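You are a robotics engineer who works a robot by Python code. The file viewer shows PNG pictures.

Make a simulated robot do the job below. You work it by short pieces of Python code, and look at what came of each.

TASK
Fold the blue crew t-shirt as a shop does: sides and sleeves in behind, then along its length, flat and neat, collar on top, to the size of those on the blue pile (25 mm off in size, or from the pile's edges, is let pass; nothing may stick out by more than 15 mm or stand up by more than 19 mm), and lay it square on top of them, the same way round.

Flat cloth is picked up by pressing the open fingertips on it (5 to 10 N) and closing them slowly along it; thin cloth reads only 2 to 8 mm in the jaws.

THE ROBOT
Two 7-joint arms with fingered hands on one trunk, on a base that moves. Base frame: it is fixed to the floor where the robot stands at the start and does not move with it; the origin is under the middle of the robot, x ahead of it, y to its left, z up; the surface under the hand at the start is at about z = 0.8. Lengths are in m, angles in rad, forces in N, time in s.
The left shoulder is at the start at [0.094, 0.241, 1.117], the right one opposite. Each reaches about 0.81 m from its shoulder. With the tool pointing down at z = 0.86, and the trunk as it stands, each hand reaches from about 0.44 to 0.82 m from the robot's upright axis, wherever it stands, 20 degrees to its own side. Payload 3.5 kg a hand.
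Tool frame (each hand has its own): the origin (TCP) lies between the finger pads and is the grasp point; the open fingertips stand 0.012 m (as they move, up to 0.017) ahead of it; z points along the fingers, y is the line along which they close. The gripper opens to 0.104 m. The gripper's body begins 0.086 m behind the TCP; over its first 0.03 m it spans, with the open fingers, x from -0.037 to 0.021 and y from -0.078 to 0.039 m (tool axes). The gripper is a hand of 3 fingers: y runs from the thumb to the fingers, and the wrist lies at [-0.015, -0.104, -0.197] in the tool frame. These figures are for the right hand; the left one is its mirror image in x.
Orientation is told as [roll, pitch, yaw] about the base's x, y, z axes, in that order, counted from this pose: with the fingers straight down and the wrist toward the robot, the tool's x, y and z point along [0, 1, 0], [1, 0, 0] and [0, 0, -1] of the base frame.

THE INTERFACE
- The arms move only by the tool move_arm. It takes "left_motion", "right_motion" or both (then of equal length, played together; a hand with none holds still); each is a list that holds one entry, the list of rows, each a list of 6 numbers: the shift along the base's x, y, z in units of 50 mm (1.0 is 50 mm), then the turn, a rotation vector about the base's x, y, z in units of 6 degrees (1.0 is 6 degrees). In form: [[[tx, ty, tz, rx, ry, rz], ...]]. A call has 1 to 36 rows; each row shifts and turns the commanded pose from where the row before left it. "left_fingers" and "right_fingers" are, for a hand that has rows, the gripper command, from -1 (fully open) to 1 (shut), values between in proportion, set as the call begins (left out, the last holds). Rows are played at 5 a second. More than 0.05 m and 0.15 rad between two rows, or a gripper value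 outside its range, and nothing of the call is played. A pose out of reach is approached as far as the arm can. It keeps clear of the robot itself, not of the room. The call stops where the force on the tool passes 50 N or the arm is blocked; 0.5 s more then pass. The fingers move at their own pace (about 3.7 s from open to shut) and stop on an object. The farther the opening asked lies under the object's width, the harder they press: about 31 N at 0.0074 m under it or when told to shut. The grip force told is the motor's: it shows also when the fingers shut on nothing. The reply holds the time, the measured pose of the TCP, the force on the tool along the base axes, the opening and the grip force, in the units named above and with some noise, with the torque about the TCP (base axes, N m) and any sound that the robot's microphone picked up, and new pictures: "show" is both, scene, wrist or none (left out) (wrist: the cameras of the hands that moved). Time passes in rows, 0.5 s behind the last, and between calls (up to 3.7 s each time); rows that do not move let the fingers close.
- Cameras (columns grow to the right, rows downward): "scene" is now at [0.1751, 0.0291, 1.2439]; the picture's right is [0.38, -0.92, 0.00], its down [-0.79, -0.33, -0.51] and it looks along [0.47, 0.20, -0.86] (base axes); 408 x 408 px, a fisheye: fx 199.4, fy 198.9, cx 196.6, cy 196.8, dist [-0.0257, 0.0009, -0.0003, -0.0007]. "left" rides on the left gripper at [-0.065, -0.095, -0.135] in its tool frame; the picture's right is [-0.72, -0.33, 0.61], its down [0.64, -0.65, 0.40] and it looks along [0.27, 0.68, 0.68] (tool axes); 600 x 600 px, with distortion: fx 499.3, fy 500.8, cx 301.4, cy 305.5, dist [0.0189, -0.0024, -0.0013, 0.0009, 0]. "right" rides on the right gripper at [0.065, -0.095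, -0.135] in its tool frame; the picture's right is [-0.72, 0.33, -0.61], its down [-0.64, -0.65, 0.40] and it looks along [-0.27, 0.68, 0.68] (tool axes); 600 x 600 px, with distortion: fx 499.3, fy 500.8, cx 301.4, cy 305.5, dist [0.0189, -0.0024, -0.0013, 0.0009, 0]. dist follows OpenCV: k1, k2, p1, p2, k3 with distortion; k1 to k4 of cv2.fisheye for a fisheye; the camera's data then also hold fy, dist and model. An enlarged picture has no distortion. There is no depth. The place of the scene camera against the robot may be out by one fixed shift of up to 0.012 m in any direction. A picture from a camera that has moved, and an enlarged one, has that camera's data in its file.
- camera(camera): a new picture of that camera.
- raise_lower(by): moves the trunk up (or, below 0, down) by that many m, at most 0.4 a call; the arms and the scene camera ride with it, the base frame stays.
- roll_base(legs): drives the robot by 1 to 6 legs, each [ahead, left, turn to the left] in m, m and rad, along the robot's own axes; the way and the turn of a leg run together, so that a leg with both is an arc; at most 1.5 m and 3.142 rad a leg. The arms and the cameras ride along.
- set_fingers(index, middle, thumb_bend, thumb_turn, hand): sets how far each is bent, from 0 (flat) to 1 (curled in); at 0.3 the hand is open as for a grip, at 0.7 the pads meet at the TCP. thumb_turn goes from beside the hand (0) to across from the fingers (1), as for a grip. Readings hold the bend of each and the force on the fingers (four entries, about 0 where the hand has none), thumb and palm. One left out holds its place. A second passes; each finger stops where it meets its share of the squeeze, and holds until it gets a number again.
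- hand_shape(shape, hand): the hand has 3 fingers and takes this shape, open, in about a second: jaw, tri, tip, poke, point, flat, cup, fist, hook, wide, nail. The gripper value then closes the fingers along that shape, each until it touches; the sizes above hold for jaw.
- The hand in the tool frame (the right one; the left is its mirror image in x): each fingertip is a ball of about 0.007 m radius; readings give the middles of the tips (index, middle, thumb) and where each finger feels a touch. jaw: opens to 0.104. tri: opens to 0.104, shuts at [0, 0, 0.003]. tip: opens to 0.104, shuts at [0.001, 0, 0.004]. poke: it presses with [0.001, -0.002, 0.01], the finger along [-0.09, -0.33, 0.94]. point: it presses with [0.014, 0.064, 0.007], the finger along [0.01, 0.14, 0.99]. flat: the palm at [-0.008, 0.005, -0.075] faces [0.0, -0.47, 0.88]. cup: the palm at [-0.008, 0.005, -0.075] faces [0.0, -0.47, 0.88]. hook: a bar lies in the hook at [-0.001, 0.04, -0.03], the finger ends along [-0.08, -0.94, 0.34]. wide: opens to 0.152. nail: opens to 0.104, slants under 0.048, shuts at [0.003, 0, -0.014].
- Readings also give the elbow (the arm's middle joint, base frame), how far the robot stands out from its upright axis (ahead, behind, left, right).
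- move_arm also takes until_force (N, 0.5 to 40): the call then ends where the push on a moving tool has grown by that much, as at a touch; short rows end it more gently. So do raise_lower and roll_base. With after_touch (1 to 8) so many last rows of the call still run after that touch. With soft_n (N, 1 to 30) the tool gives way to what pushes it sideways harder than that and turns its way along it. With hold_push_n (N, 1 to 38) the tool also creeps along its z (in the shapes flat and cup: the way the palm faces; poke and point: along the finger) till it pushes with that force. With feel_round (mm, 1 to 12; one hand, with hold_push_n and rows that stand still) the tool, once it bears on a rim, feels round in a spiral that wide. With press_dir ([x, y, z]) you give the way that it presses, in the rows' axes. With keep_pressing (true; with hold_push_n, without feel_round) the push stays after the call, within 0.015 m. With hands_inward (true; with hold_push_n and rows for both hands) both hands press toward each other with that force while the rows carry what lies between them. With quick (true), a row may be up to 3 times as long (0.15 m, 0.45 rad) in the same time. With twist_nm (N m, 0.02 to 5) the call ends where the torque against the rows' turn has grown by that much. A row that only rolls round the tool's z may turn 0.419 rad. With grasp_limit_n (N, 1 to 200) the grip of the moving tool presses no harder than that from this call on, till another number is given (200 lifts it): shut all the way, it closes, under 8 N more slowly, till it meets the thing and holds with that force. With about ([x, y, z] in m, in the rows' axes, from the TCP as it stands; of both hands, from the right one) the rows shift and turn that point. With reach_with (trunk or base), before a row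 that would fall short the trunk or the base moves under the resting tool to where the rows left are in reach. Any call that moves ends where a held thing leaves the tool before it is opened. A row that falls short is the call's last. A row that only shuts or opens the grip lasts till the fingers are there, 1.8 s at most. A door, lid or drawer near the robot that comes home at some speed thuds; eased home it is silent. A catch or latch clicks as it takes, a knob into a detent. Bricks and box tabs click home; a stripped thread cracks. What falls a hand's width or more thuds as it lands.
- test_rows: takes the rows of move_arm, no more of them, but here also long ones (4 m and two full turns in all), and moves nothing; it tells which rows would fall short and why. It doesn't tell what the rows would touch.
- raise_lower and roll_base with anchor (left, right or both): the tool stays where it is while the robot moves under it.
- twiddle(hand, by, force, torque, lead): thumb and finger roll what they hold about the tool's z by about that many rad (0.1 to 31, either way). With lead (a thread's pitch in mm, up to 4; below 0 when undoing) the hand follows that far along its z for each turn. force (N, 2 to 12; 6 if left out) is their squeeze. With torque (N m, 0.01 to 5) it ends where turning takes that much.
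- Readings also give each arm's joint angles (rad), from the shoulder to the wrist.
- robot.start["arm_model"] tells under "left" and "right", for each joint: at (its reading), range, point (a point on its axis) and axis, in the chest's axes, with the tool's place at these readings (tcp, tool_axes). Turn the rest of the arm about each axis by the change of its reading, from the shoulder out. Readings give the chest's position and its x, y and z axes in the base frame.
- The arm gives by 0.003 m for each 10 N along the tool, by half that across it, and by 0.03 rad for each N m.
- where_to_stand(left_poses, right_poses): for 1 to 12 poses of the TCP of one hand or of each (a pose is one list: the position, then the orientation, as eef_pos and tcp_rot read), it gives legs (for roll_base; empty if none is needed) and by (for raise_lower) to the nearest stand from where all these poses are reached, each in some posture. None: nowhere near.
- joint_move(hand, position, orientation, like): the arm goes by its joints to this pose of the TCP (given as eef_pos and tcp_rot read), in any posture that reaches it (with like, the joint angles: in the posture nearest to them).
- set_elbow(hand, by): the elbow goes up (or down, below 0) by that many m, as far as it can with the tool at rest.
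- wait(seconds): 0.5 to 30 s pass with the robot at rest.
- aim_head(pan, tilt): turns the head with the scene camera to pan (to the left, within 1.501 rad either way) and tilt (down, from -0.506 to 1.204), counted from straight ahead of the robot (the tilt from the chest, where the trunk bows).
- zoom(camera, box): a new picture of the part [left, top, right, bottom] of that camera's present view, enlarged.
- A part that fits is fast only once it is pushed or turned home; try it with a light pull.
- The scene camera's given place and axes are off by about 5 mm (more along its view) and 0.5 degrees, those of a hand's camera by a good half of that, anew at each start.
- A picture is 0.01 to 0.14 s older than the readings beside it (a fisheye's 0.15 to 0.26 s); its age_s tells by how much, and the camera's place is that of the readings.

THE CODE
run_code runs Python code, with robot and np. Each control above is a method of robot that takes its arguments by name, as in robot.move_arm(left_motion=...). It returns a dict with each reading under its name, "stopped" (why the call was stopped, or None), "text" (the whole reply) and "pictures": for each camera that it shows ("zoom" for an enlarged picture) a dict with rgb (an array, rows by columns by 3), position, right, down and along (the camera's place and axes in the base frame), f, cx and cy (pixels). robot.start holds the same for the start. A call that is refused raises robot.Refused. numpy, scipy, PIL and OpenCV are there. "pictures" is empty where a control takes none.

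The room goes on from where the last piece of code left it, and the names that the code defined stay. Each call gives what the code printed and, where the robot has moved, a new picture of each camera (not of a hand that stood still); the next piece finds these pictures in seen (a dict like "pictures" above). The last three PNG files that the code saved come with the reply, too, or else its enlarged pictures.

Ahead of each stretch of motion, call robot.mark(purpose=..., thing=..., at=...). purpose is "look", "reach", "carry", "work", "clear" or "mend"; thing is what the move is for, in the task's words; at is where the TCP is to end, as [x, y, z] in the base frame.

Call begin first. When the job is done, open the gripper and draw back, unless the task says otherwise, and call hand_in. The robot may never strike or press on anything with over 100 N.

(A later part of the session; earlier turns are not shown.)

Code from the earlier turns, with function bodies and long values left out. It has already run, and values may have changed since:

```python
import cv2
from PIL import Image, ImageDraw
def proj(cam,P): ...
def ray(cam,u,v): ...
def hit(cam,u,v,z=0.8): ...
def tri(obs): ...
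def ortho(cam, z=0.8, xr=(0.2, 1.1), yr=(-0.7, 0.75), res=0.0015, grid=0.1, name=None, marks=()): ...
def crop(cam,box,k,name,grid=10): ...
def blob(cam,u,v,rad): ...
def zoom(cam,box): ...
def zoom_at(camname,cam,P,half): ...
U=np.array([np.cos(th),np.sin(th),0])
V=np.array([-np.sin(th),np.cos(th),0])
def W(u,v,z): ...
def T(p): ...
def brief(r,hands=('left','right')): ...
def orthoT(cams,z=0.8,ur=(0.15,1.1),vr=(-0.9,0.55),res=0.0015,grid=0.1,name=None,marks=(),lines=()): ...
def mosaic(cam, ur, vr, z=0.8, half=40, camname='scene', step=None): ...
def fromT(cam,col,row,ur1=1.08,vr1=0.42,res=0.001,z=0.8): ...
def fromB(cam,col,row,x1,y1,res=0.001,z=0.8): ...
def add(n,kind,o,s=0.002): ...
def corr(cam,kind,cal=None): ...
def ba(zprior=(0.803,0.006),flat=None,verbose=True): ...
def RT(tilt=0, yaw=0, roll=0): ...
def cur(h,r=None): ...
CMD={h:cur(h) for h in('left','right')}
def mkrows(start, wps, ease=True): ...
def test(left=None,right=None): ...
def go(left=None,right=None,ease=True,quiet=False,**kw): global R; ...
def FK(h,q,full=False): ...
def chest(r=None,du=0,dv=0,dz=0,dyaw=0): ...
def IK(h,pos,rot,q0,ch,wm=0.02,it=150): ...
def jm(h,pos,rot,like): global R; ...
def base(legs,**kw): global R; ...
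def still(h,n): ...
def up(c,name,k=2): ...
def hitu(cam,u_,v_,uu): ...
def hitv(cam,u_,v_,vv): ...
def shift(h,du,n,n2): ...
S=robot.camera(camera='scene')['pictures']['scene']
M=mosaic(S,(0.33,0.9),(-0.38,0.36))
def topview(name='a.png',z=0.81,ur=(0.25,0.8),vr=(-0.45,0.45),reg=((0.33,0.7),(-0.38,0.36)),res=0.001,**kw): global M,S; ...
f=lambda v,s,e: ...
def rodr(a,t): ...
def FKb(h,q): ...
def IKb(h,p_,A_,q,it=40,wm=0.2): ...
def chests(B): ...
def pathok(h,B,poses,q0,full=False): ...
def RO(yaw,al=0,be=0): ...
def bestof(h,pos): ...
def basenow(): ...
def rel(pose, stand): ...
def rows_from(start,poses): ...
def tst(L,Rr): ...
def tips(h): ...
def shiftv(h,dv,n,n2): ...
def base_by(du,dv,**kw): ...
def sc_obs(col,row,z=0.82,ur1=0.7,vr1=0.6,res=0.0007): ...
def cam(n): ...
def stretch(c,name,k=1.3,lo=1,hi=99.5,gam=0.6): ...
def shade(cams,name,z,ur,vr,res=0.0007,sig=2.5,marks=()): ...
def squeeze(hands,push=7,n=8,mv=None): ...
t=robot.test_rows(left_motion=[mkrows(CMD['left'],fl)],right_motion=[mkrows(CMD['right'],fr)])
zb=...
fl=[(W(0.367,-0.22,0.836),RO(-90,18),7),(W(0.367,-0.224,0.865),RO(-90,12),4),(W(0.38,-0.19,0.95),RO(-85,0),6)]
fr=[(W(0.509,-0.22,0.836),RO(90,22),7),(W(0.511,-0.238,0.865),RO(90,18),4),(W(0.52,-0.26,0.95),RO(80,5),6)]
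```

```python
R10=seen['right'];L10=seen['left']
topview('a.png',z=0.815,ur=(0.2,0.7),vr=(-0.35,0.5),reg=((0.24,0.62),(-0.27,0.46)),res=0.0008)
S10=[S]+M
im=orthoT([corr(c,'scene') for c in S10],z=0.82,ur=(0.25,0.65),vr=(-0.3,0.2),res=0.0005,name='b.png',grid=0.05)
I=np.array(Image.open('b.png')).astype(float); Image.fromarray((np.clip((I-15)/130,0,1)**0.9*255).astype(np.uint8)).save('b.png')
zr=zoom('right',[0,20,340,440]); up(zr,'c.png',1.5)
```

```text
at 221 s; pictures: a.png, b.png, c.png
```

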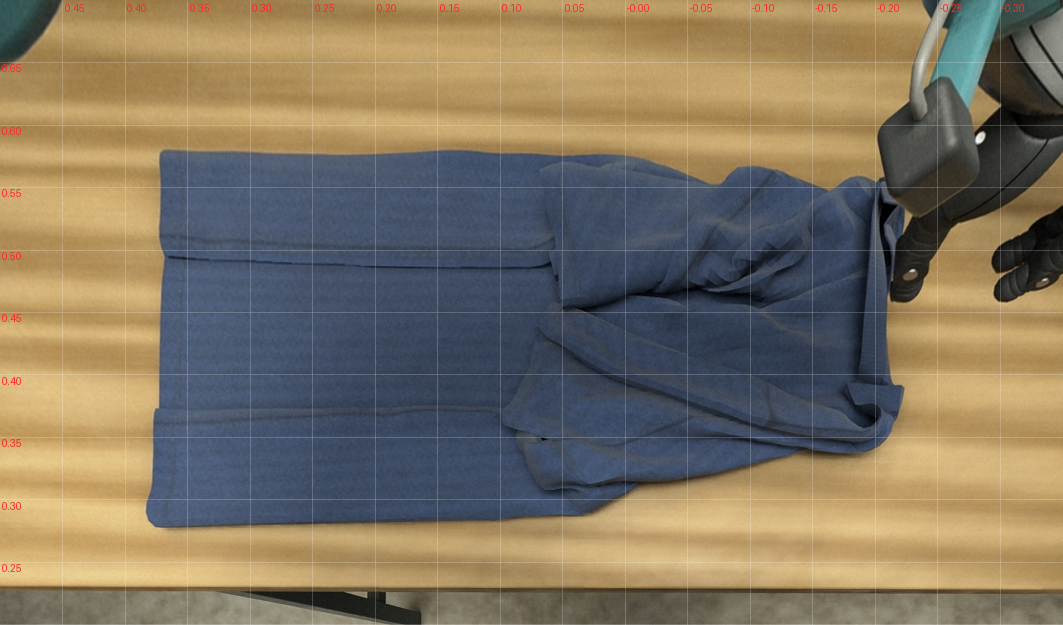

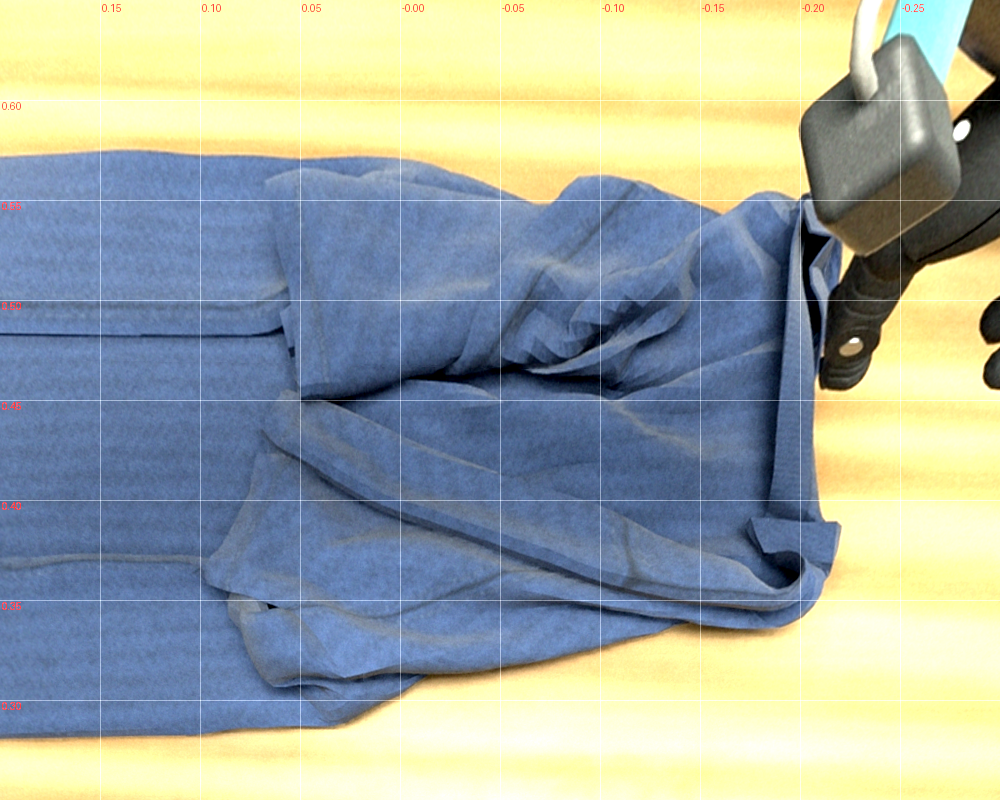

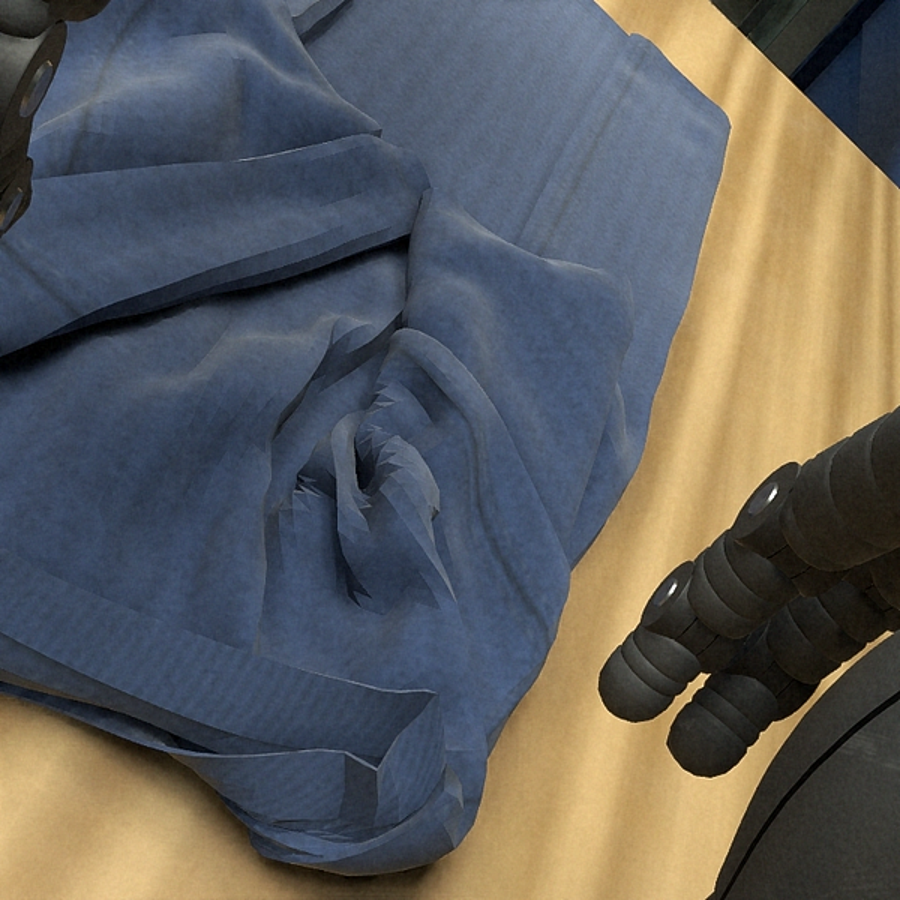

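```python
robot.mark(purpose='look',thing='floor behind the robot',at=list(cur('left')[0]))
r=robot.aim_head(pan=-1.5,tilt=0.75); Sb=r['pictures']['scene']
orthoT([corr(Sb,'scene')],z=0.0,name='a.png',ur=(-2.0,1.0),vr=(-2.0,1.5),res=0.005,grid=0.5)
up(Sb,'b.png')
```

```text
at 223 s; pictures: scene, a.png, b.png
```

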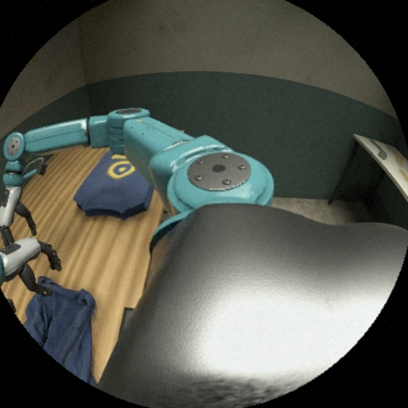

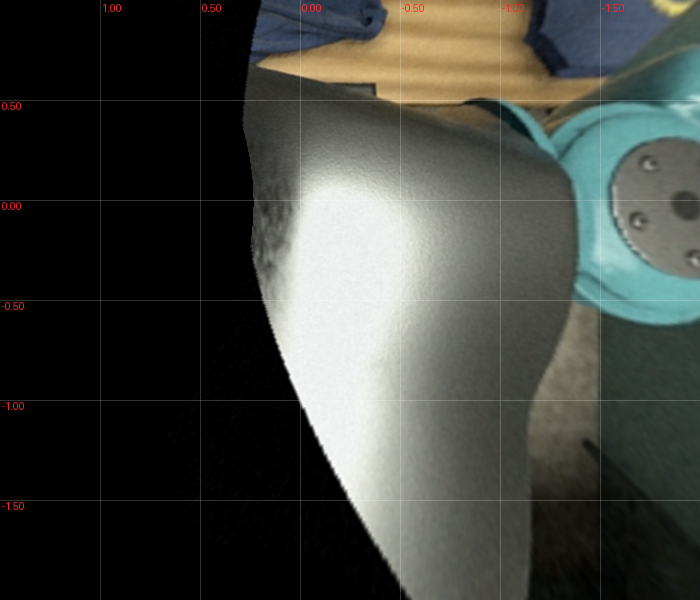

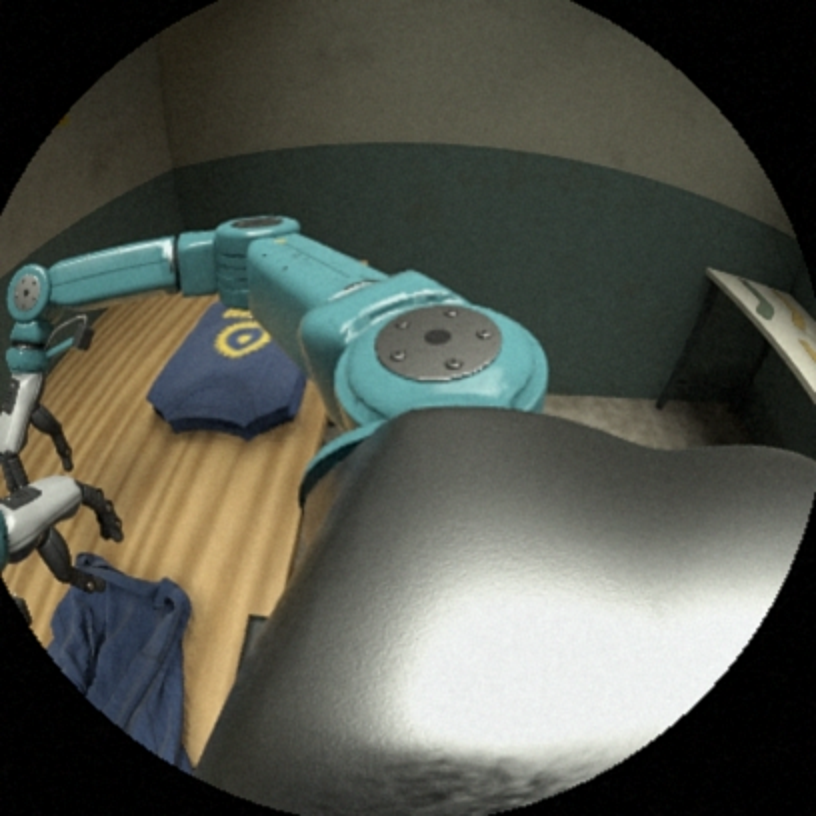

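```python
robot.mark(purpose='mend',thing='blue t-shirt, near side at hem and shoulder, to hang it out flat',at=list(W(0.325,0.345,0.816)))
R=robot.aim_head(pan=0.0,tilt=1.0)
b,hd=basenow(); tb=T(b); base_by(-0.14-tb[0],0.09-tb[1])
pl=T(CMD['left'][0]); pr=T(CMD['right'][0])
fl=[(W(0.31,0.17,0.94),RO(-45),11),(W(0.325,0.335,0.885),RO(-4),10),(W(0.325,0.345,0.84),RO(0),5)]
fr=[(W(0.39,-0.19,0.95),RO(50),11),(W(0.36,-0.168,0.90),RO(4),10),(W(0.358,-0.165,0.85),RO(0),5)]
t=robot.test_rows(left_motion=[mkrows(CMD['left'],fl)],right_motion=[mkrows(CMD['right'],fr)]); print(t['text'])
if 'every row' in t['text']:
    go(fl,fr,left_fingers=-0.1,right_fingers=-0.1)
    topview('a.png',z=0.812,ur=(0.2,0.7),vr=(-0.35,0.5),reg=((0.24,0.62),(-0.27,0.46)),res=0.0008,marks=tips('left')+tips('right'))
```

```text
t 226.8 stopped None base [-0.1562, 0.0466, 0.278] chest [-0.0857, 0.0674, 1.1199]
left T [ 0.264  -0.0916  0.9501] rot [-0.002, -0.003, -1.196] F [0.1, 0.3, -0.3] w 0.0413 gf 0.1 ff [0.1, 0.0, 0.0, 0.0, 0.1, 0.0] elbow [0.259 0.293 1.127] q [1.808, -0.019, -1.499, 1.606, 1.496, -1.0, 0.18]
right T [ 0.4041 -0.1616  0.9506] rot [0.014, -0.084, 1.683] F [0.4, -0.3, -0.1] w 0.0403 gf 0.0 ff [0.0, 0.0, 0.0, 0.0, 0.1, 0.0] elbow [ 0.145 -0.388  1.097] q [1.642, 0.979, -1.293, 1.491, 2.068, -1.286, -0.944]
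every row is in reach
left fingertips at the last pose, as now bent (base frame): [[0.244, 0.424, 0.836], [0.239, 0.441, 0.836], [0.187, 0.414, 0.837]]
right fingertips at the last pose, as now bent (base frame): [[0.415, -0.044, 0.846], [0.42, -0.061, 0.846], [0.362, -0.066, 0.847]]
t 232.3 stopped None base [-0.1567, 0.0469, 0.278] chest [-0.0858, 0.0676, 1.1196]
left T [0.3248 0.3449 0.8398] rot [0.0, 0.002, 0.283] F [-0.1, 0.1, 0.5] w 0.0571 gf 0.1 ff [0.1, 0.0, 0.0, 0.0, 0.0, 0.0] elbow [0.087 0.602 1.085] q [1.567, 1.215, -1.656, 2.354, 0.686, -1.213, 1.328]
right T [ 0.3576 -0.1651  0.8493] rot [0.002, 0.004, 0.286] F [0.3, -0.5, 0.2] w 0.0562 gf 0.0 ff [0.0, 0.0, 0.0, 0.0, 0.0, 0.0] elbow [ 0.102 -0.414  1.077] q [1.515, 1.134, -1.525, 2.229, 0.761, -1.22, 1.229]
["left joints allow a turn about the tool's z of: [4.014, -1.745]", "right joints allow a turn about the tool's z of: [1.92, -3.84]"]
at 232 s; pictures: scene, right, left, a.png
```

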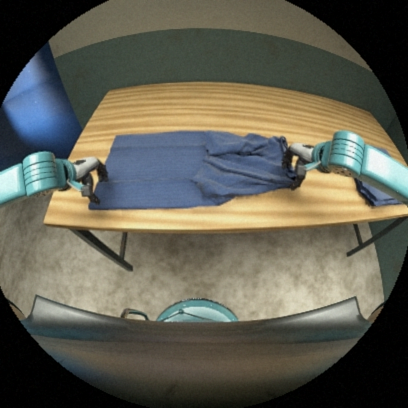

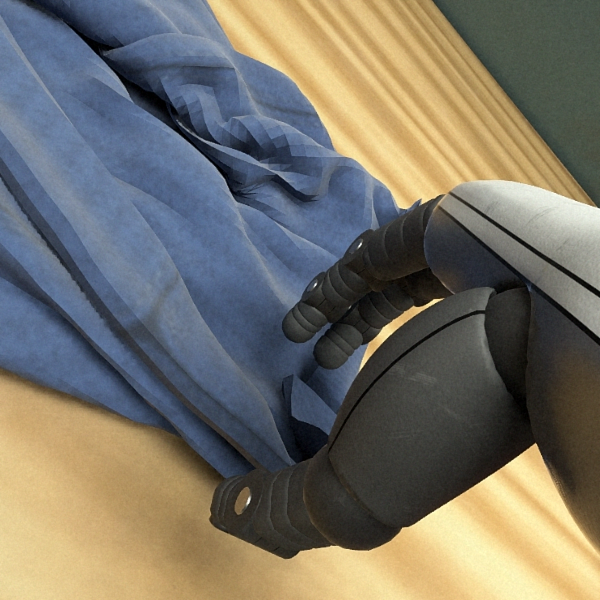

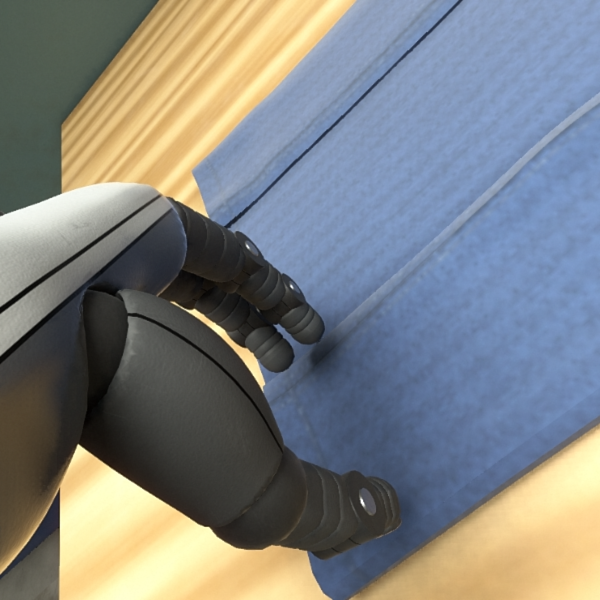

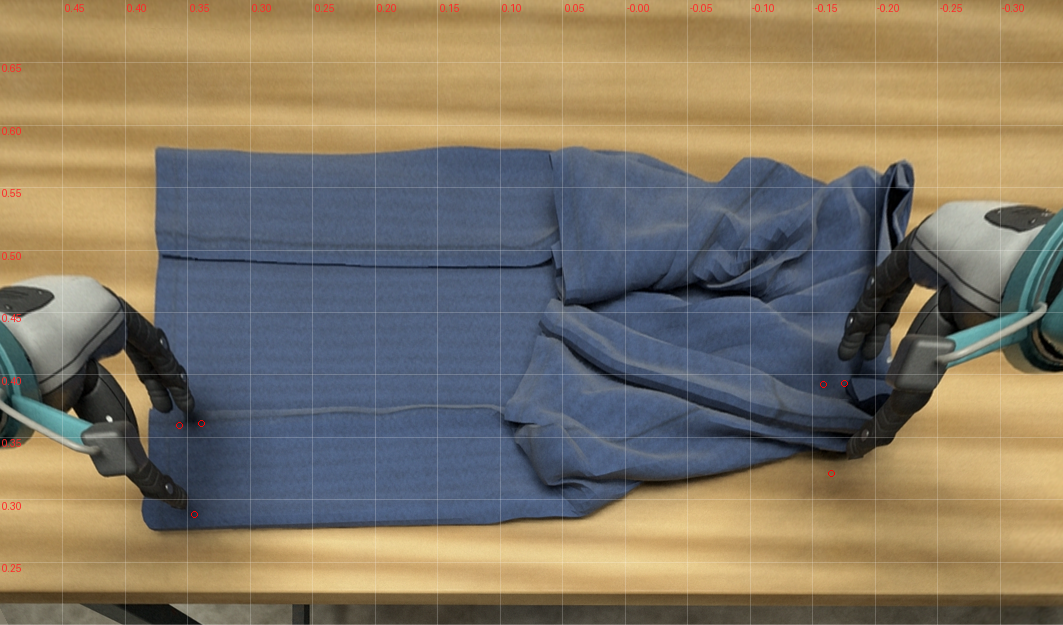

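```python
go([(W(0.325,0.345,0.828),RO(0),4)],[(W(0.358,-0.158,0.826),RO(0),4)],quiet=True)
go(still('left',8),still('right',8),hold_push_n=8)
squeeze(['left','right'],push=8,n=9)
```

```text
t 235.6 stopped None base [-0.1567, 0.0469, 0.278] chest [-0.0869, 0.0674, 1.1197]
left T [0.3251 0.3458 0.8147] rot [0.002, -0.01, 0.284] F [-0.5, 0.7, 7.2] w 0.0574 gf 0.0 ff [0.0, 0.1, 0.0, 0.0, 0.1, 0.1] elbow [0.089 0.599 1.074] q [1.496, 1.199, -1.679, 2.323, 0.581, -1.173, 1.367]
right T [ 0.3583 -0.1573  0.813 ] rot [0.0, -0.012, 0.286] F [0.2, -1.3, 9.1] w 0.0565 gf 0.0 ff [0.0, 0.1, 0.1, 0.0, 0.0, 0.0] elbow [ 0.109 -0.407  1.062] q [1.449, 1.093, -1.588, 2.192, 0.625, -1.171, 1.304]
["left joints allow a turn about the tool's z of: [4.014, -1.745]", "right joints allow a turn about the tool's z of: [1.92, -3.84]"]
t 240.2 stopped None base [-0.1567, 0.0469, 0.278] chest [-0.0869, 0.0674, 1.1197]
left T [0.3246 0.3452 0.815 ] rot [0.0, -0.003, 0.283] F [-0.8, 0.4, 7.8] w 0.0 gf 30.8 ff [0.0, 0.0, 0.0, 0.0, 0.1, 0.0] elbow [0.089 0.599 1.075] q [1.496, 1.199, -1.677, 2.323, 0.592, -1.173, 1.363]
right T [ 0.3584 -0.157   0.8135] rot [0.003, -0.003, 0.288] F [-0.1, 0.1, 8.5] w 0.0002 gf 30.9 ff [0.0, 0.1, 0.0, 0.0, 0.1, 0.0] elbow [ 0.109 -0.407  1.062] q [1.452, 1.091, -1.585, 2.187, 0.641, -1.168, 1.293]
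["left joints allow a turn about the tool's z of: [4.014, -1.745]", "right joints allow a turn about the tool's z of: [1.92, -3.84]"]
left [[-0.0048, 0.0089, 0.004], [0.0089, 0.0079, 0.0027], [-0.001, -0.0085, 0.003]]
right [[0.0063, 0.0089, 0.0039], [-0.0115, 0.0081, 0.0048], [0.0007, -0.0065, 0.0032]]
at 240 s; pictures: scene, right, left
```

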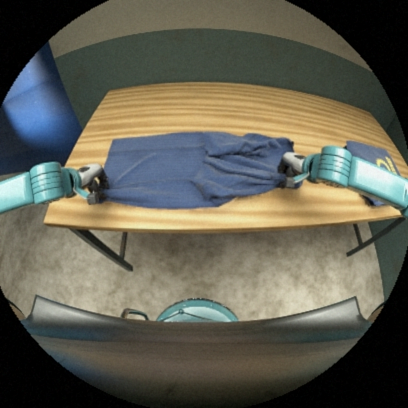

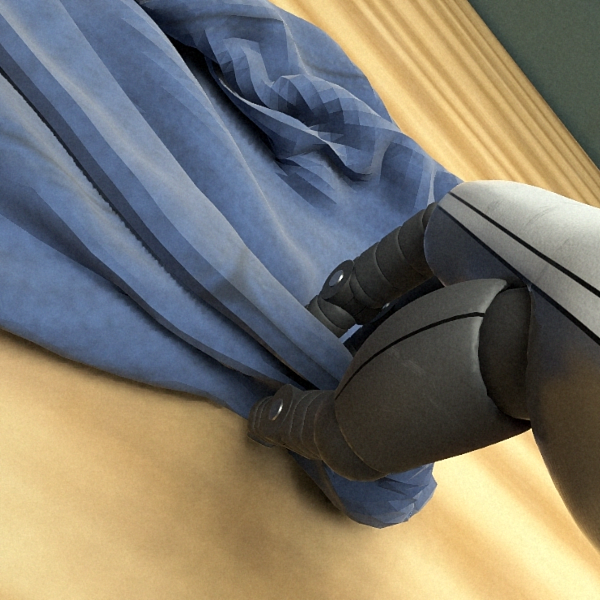

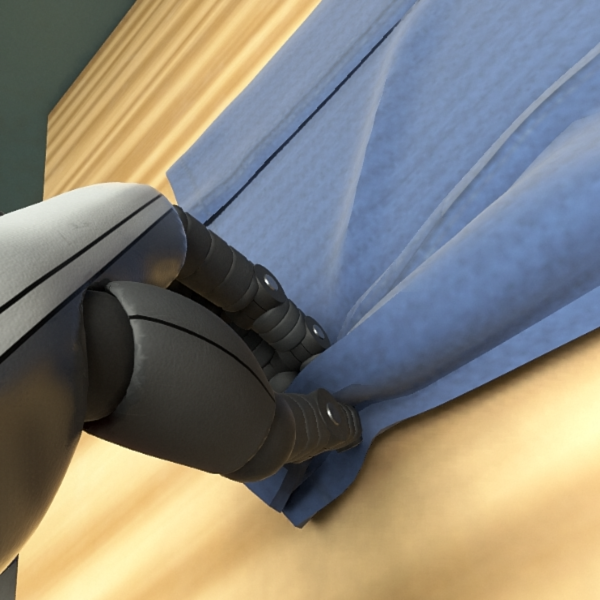

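```python
robot.mark(purpose='mend',thing='blue t-shirt, hang it out flat',at=list(W(0.37,0.37,1.28)))
fl=[(W(0.33,0.348,0.84),RO(0),3),(W(0.38,0.368,1.02),RO(0,0,10),11)]
fr=[(W(0.36,-0.16,0.84),RO(0),3),(W(0.38,-0.18,1.02),RO(0,0,10),11)]
test(fl,fr)
go(fl,fr)
zb=zoom('scene',[40,50,360,280]); up(zb,'b.png')
```

```text
every row is in reach
left fingertips at the last pose, as now bent (base frame): [[0.273, 0.457, 1.014], [0.268, 0.471, 1.015], [0.255, 0.457, 1.012]]
right fingertips at the last pose, as now bent (base frame): [[0.423, -0.058, 1.013], [0.427, -0.076, 1.013], [0.409, -0.068, 1.011]]
t 244.1 stopped None base [-0.1567, 0.0469, 0.278] chest [-0.0856, 0.0677, 1.1193]
left T [0.3802 0.3675 1.0164] rot [0.002, -0.173, 0.284] F [0.6, -1.6, -0.8] w 0.0 gf 31.1 ff [0.1, 0.1, 0.1, 0.1, 0.0, 0.0] elbow [0.084 0.604 1.133] q [1.876, 1.236, -1.381, 2.258, 1.068, -1.347, 1.061]
right T [ 0.3797 -0.1813  1.0156] rot [-0.002, -0.166, 0.276] F [-0.1, 0.7, -0.5] w 0.0 gf 31.2 ff [0.0, 0.0, 0.1, 0.1, 0.0, 0.0] elbow [ 0.093 -0.421  1.128] q [1.817, 1.183, -1.314, 2.251, 1.052, -1.395, 1.079]
["left joints allow a turn about the tool's z of: [3.665, -2.094]", "right joints allow a turn about the tool's z of: [2.269, -3.84]"]
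at 244 s; pictures: scene, right, left, b.png
```

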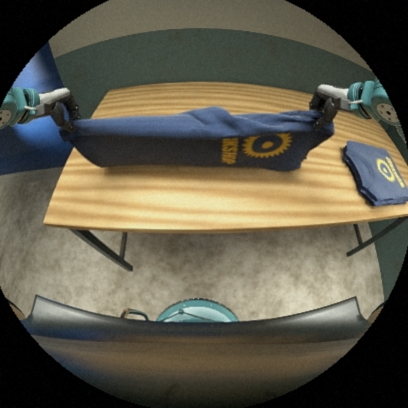

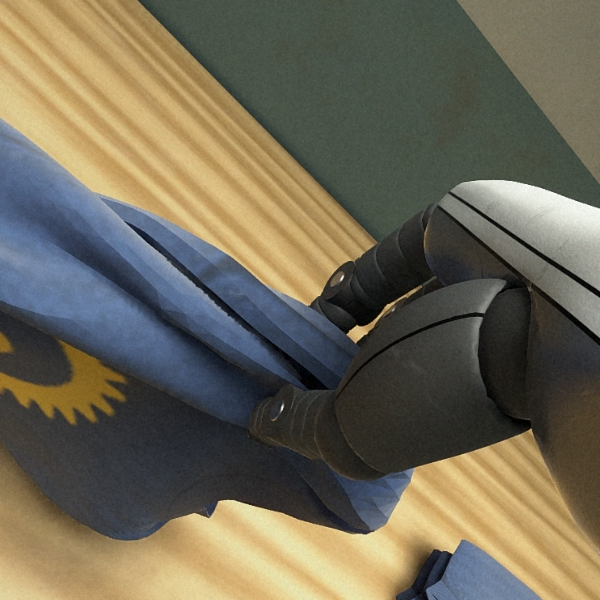

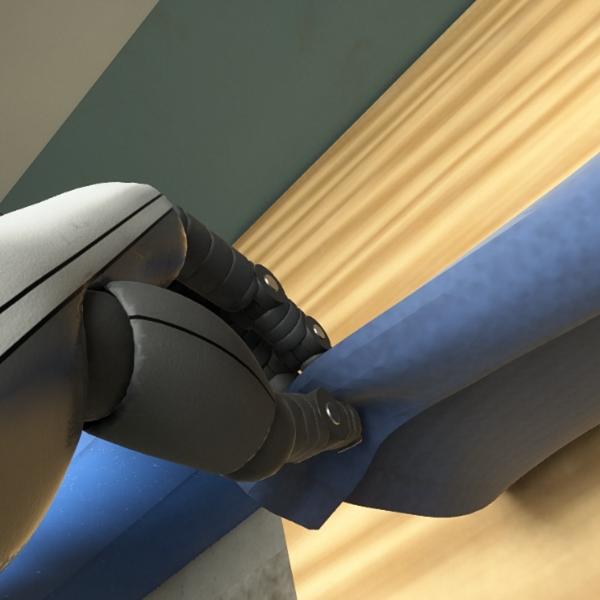

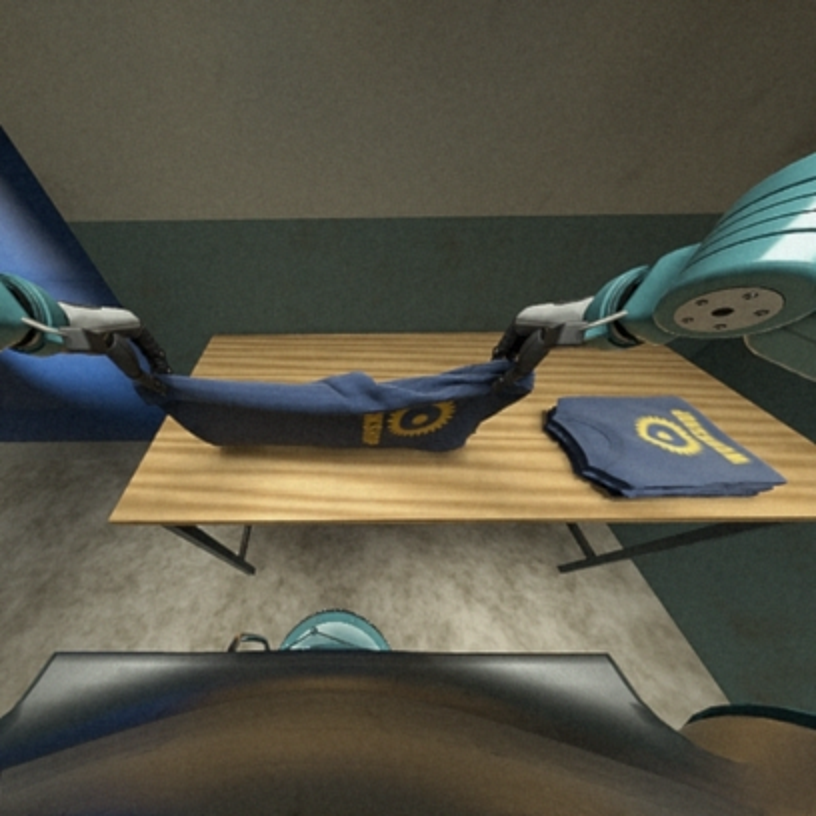

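```python
fl=[(W(0.37,0.373,1.30),RO(0,0,25),16)]
fr=[(W(0.37,-0.186,1.30),RO(0,0,25),16)]
t=robot.test_rows(left_motion=[mkrows(CMD['left'],fl)],right_motion=[mkrows(CMD['right'],fr)]); print(t['text'])
if 'every row' in t['text']:
    go(fl,fr)
    zb=zoom('scene',[60,10,340,250]); up(zb,'b.png')
```

```text
every row is in reach
left fingertips at the last pose, as now bent (base frame): [[0.263, 0.459, 1.296], [0.257, 0.474, 1.297], [0.246, 0.46, 1.29]]
right fingertips at the last pose, as now bent (base frame): [[0.415, -0.067, 1.296], [0.419, -0.087, 1.295], [0.403, -0.077, 1.29]]
t 251.8 stopped None base [-0.1567, 0.0469, 0.278] chest [-0.086, 0.0675, 1.1206]
left T [0.3704 0.3723 1.296 ] rot [-0.003, -0.433, 0.286] F [-0.2, -2.7, -1.5] w 0.0 gf 30.7 ff [0.0, 0.0, 0.0, 0.0, 0.1, 0.1] elbow [0.109 0.565 1.231] q [2.361, 0.981, -1.119, 1.84, 1.318, -1.67, 0.789]
right T [ 0.3703 -0.1867  1.2952] rot [-0.002, -0.433, 0.279] F [-0.6, 2.4, -1.2] w 0.0 gf 31.1 ff [0.1, 0.0, 0.0, 0.0, 0.0, 0.0] elbow [ 0.117 -0.381  1.23 ] q [2.316, 0.937, -1.065, 1.841, 1.285, -1.705, 0.805]
["left joints allow a turn about the tool's z of: [1.92, -1.92]", "right joints allow a turn about the tool's z of: [2.094, -1.92]"]
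at 252 s; pictures: scene, right, left, b.png
```

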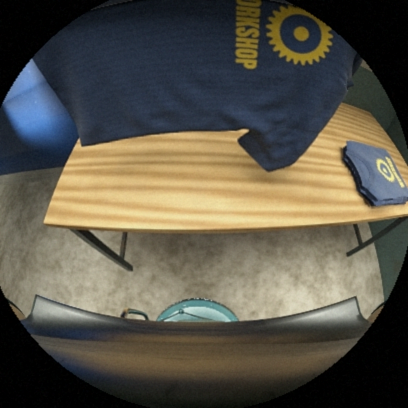

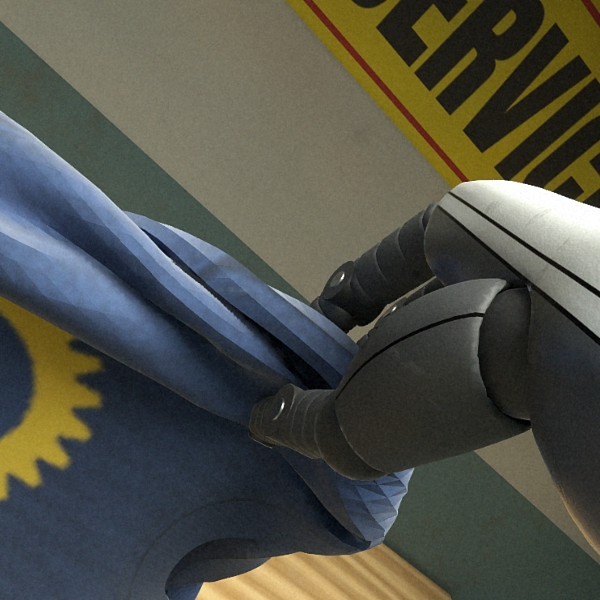

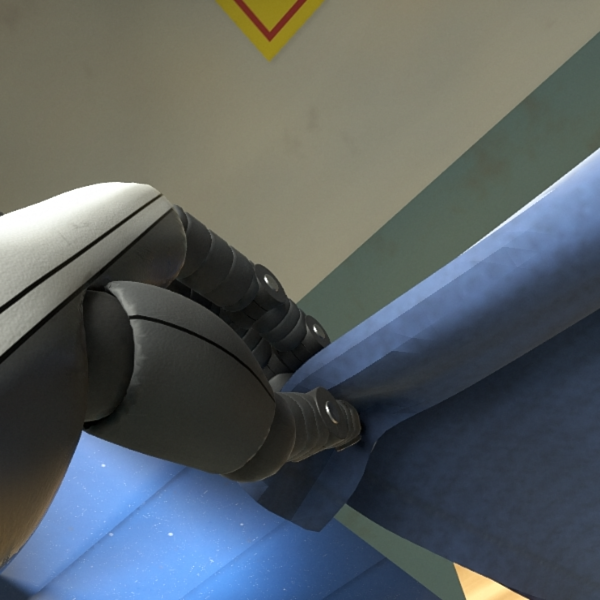

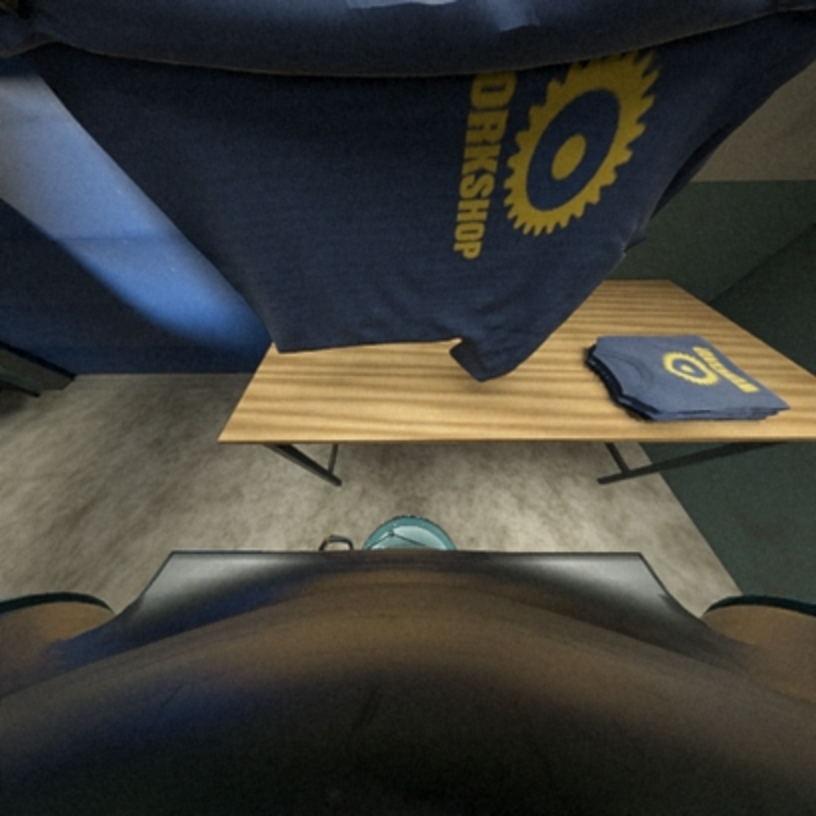

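```python
def front(cams,uu,name,vr=(-0.35,0.5),zr=(0.75,1.35),res=0.0008,gain=1.6):
    zs=np.arange(zr[1],zr[0],-res); vs=np.arange(vr[1],vr[0],-res); Z,B_=np.meshgrid(zs,vs,indexing='ij'); P=uu*U+B_[...,None]*V; P[...,2]=Z
    im=np.zeros(Z.shape+(3,),np.uint8)
    for c in cams:
        uv=proj(c,P).astype(np.float32); h,w=c['rgb'].shape[:2]; ok=(uv[...,0]>=1)&(uv[...,0]<w-2)&(uv[...,1]>=1)&(uv[...,1]<h-2)
        o=cv2.remap(np.ascontiguousarray(c['rgb']),uv[...,0],uv[...,1],cv2.INTER_CUBIC); im[ok]=o[ok]
    I=Image.fromarray((np.clip(im/255*gain,0,1)**0.8*255).astype(np.uint8)); D=ImageDraw.Draw(I,'RGBA')
    for g in np.arange(np.ceil(zr[0]/.05)*.05,zr[1],.05): rr=(zr[1]-g)/res; D.line([(0,rr),(10,rr)],fill=(255,0,0,255)); D.text((12,rr-5),f'{g:.2f}',fill=(255,40,40,255))
    for g in np.arange(np.ceil(vr[0]/.05)*.05,vr[1],.05): c=(vr[1]-g)/res; D.line([(c,0),(c,10)],fill=(255,0,0,255)); D.text((c-10,12),f'{g:.2f}',fill=(255,40,40,255))
    I.save(name)
S=cam('scene'); z1=zoom('scene',[225,90,335,185]); z2=zoom('scene',[290,20,375,125])
front([corr(c,'scene') for c in (S,z2,z1)],0.375,'a.png')
```

```text
at 254 s; pictures: a.png
```

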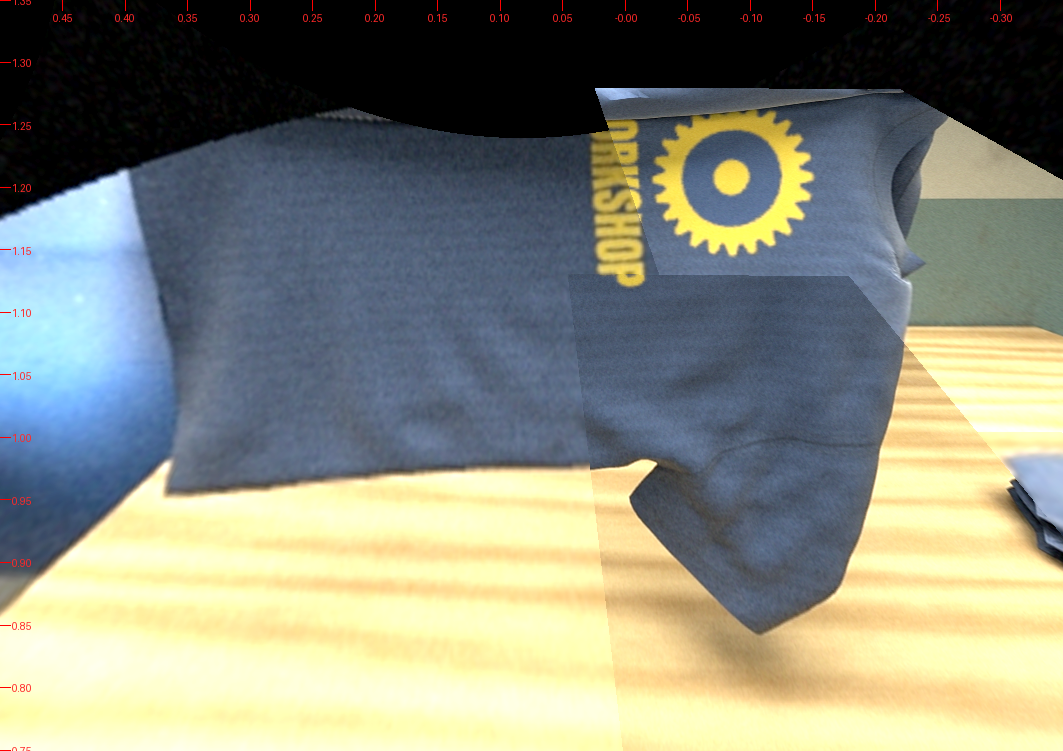

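```python
robot.mark(purpose='mend',thing='blue t-shirt, draw it flat onto the table',at=list(W(0.71,0.373,0.835)))
base_by(-0.225,0)
dvl=T(CMD['left'][0])[1]; dvr=T(CMD['right'][0])[1]; print(dvl,dvr)
fl=[(W(0.135,0.373,1.10),RO(0,0,15),9),(W(0.15,0.373,0.88),RO(0,0,0),11)]
fr=[(W(0.135,-0.185,1.085),RO(0,0,15),9),(W(0.15,-0.185,0.85),RO(0,0,0),11)]
t=robot.test_rows(left_motion=[mkrows(CMD['left'],fl)],right_motion=[mkrows(CMD['right'],fr)]); print(t['text'])
if 'every row' in t['text']:
    go(fl,fr)
    zb=zoom('scene',[60,80,340,300]); up(zb,'b.png')
```

```text
t 255.9 stopped None base [-0.3685, -0.0143, 0.279] chest [-0.2972, 0.0054, 1.1205]
left T [0.1506 0.3721 1.2962] rot [-0.003, -0.433, 0.284] F [-0.4, -2.4, -0.8] w 0.0 gf 31.0 ff [0.0, 0.0, 0.1, 0.0, 0.0, 0.0] elbow [-0.111  0.565  1.231] q [2.361, 0.981, -1.119, 1.838, 1.318, -1.67, 0.789]
right T [ 0.1499 -0.1872  1.2947] rot [0.0, -0.433, 0.279] F [-0.4, 2.0, -0.5] w 0.0 gf 30.7 ff [0.0, 0.0, 0.0, 0.0, 0.0, 0.0] elbow [-0.104 -0.381  1.23 ] q [2.316, 0.941, -1.065, 1.845, 1.285, -1.703, 0.806]
0.37209149858716606 -0.18719214980782845
every row is in reach
left fingertips at the last pose, as now bent (base frame): [[0.05, 0.397, 0.876], [0.044, 0.412, 0.877], [0.032, 0.397, 0.877]]
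right fingertips at the last pose, as now bent (base frame): [[0.201, -0.127, 0.846], [0.206, -0.147, 0.846], [0.188, -0.137, 0.847]]
t 260.7 stopped None base [-0.3688, -0.0144, 0.279] chest [-0.2983, 0.0052, 1.1219]
left T [0.1492 0.3728 0.8794] rot [0.0, -0.005, 0.281] F [0.4, -2.4, -0.7] w 0.0 gf 30.8 ff [0.0, 0.0, 0.0, 0.1, 0.0, 0.0] elbow [-0.135  0.602  1.096] q [1.595, 1.225, -1.517, 2.196, 0.876, -1.175, 1.11]
right T [ 0.1491 -0.1846  0.8496] rot [0.0, 0.002, 0.288] F [-1.1, 1.6, -0.1] w 0.0 gf 31.3 ff [0.1, 0.0, 0.0, 0.1, 0.1, 0.0] elbow [-0.127 -0.418  1.077] q [1.478, 1.162, -1.484, 2.166, 0.787, -1.166, 1.147]
["left joints allow a turn about the tool's z of: [3.665, -2.094]", "right joints allow a turn about the tool's z of: [1.92, -3.665]"]
at 261 s; pictures: scene, right, left, b.png
```

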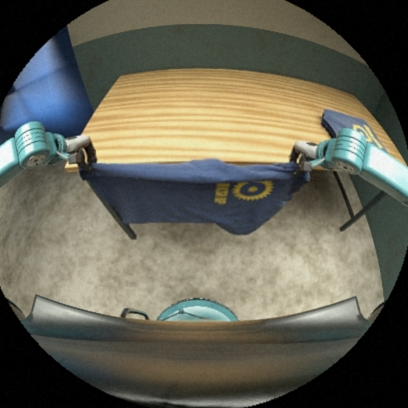

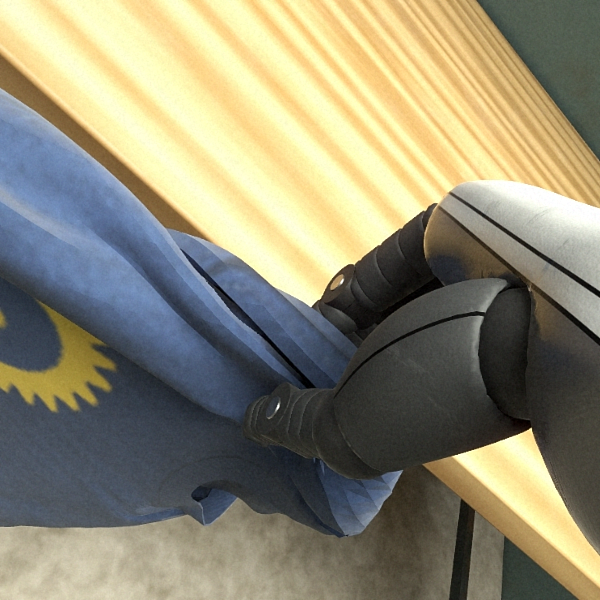

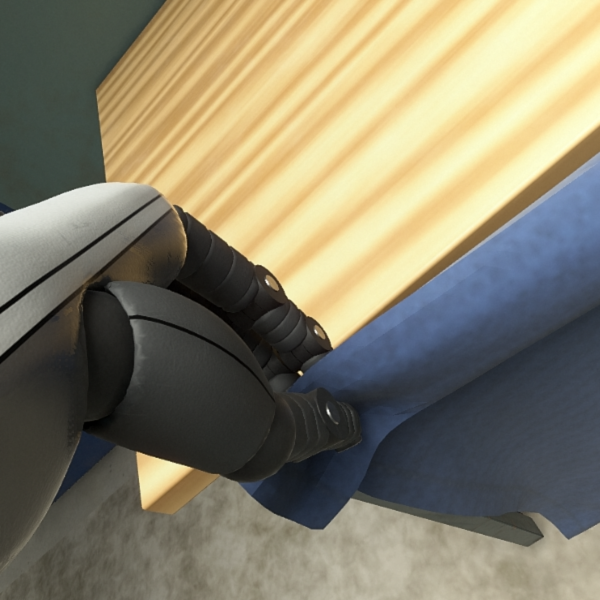

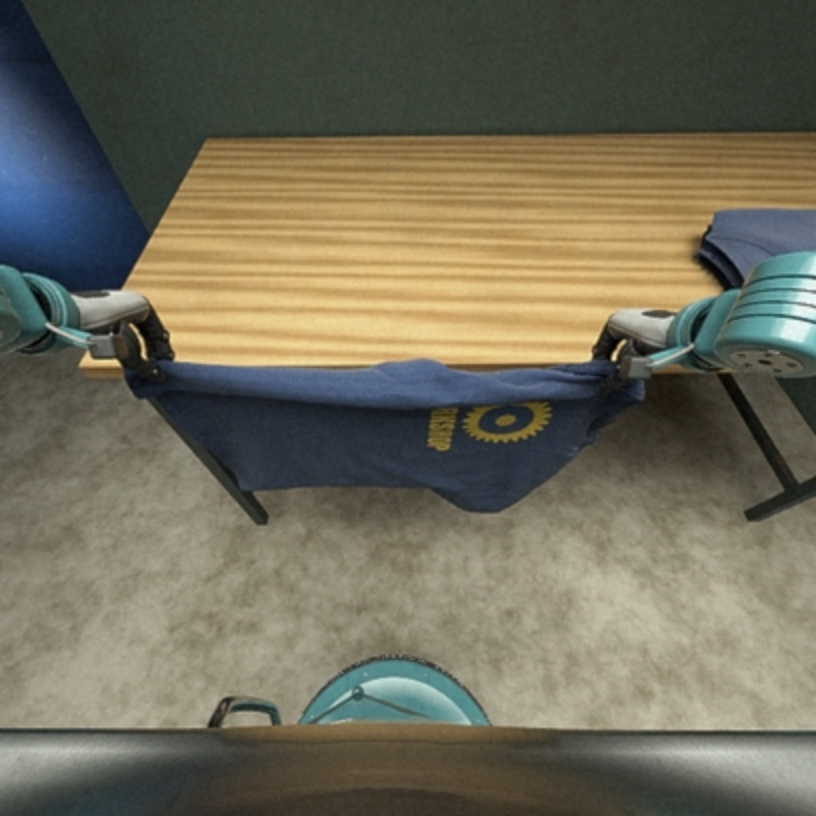

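```python
base_by(0.345,0,until_force=20)
fl=[(W(0.62,0.371,0.852),RO(0,0,0),9),(W(0.722,0.371,0.84),RO(0,0,0),9)]
fr=[(W(0.595,-0.186,0.848),RO(0,0,0),9),(W(0.69,-0.186,0.84),RO(0,0,0),9)]
t=robot.test_rows(left_motion=[mkrows(CMD['left'],fl)],right_motion=[mkrows(CMD['right'],fr)]); print(t['text'])
if 'every row' in t['text']:
    go(fl,fr)
    topview('a.png',z=0.806,ur=(0.15,0.85),vr=(-0.4,0.5),reg=((0.2,0.75),(-0.3,0.46)),res=0.0009)
```

```text
t 271.9 stopped None base [-0.0493, 0.0772, 0.28] chest [0.0231, 0.0994, 1.1219]
left T [0.4839 0.3734 0.8796] rot [0.0, -0.005, 0.283] F [0.7, -1.4, -0.5] w 0.0 gf 31.0 ff [0.0, 0.0, 0.0, 0.1, 0.0, 0.0] elbow [0.199 0.602 1.096] q [1.595, 1.225, -1.517, 2.196, 0.878, -1.175, 1.11]
right T [ 0.4841 -0.184   0.8497] rot [0.0, 0.002, 0.288] F [-1.8, 1.2, -0.5] w 0.0 gf 31.0 ff [0.0, 0.0, 0.0, 0.0, 0.0, 0.0] elbow [ 0.207 -0.418  1.077] q [1.48, 1.162, -1.484, 2.166, 0.787, -1.166, 1.147]
every row is in reach
left fingertips at the last pose, as now bent (base frame): [[0.599, 0.555, 0.836], [0.593, 0.57, 0.837], [0.581, 0.555, 0.837]]
right fingertips at the last pose, as now bent (base frame): [[0.719, 0.024, 0.836], [0.722, 0.012, 0.835], [0.705, 0.015, 0.837]]
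t 276.4 stopped None base [-0.0494, 0.0771, 0.28] chest [0.0228, 0.0993, 1.121]
left T [0.721  0.3703 0.8401] rot [0.0, -0.002, 0.281] F [-0.4, -1.2, -0.3] w 0.0 gf 31.1 ff [0.0, 0.1, 0.0, 0.0, 0.1, 0.0] elbow [0.345 0.447 1.067] q [1.585, 0.499, -1.447, 0.824, 1.173, -0.873, 0.424]
right T [ 0.6898 -0.1851  0.8406] rot [0.0, 0.002, 0.288] F [-1.7, 1.3, -0.4] w 0.0 gf 31.3 ff [0.2, 0.0, 0.1, 0.0, 0.0, 0.1] elbow [ 0.325 -0.301  1.063] q [1.555, 0.607, -1.429, 1.091, 1.061, -0.937, 0.592]
["left joints allow a turn about the tool's z of: [0.349, -0.873]", "right joints allow a turn about the tool's z of: [1.222, -0.698]"]
at 279 s; pictures: scene, right, left, a.png
```

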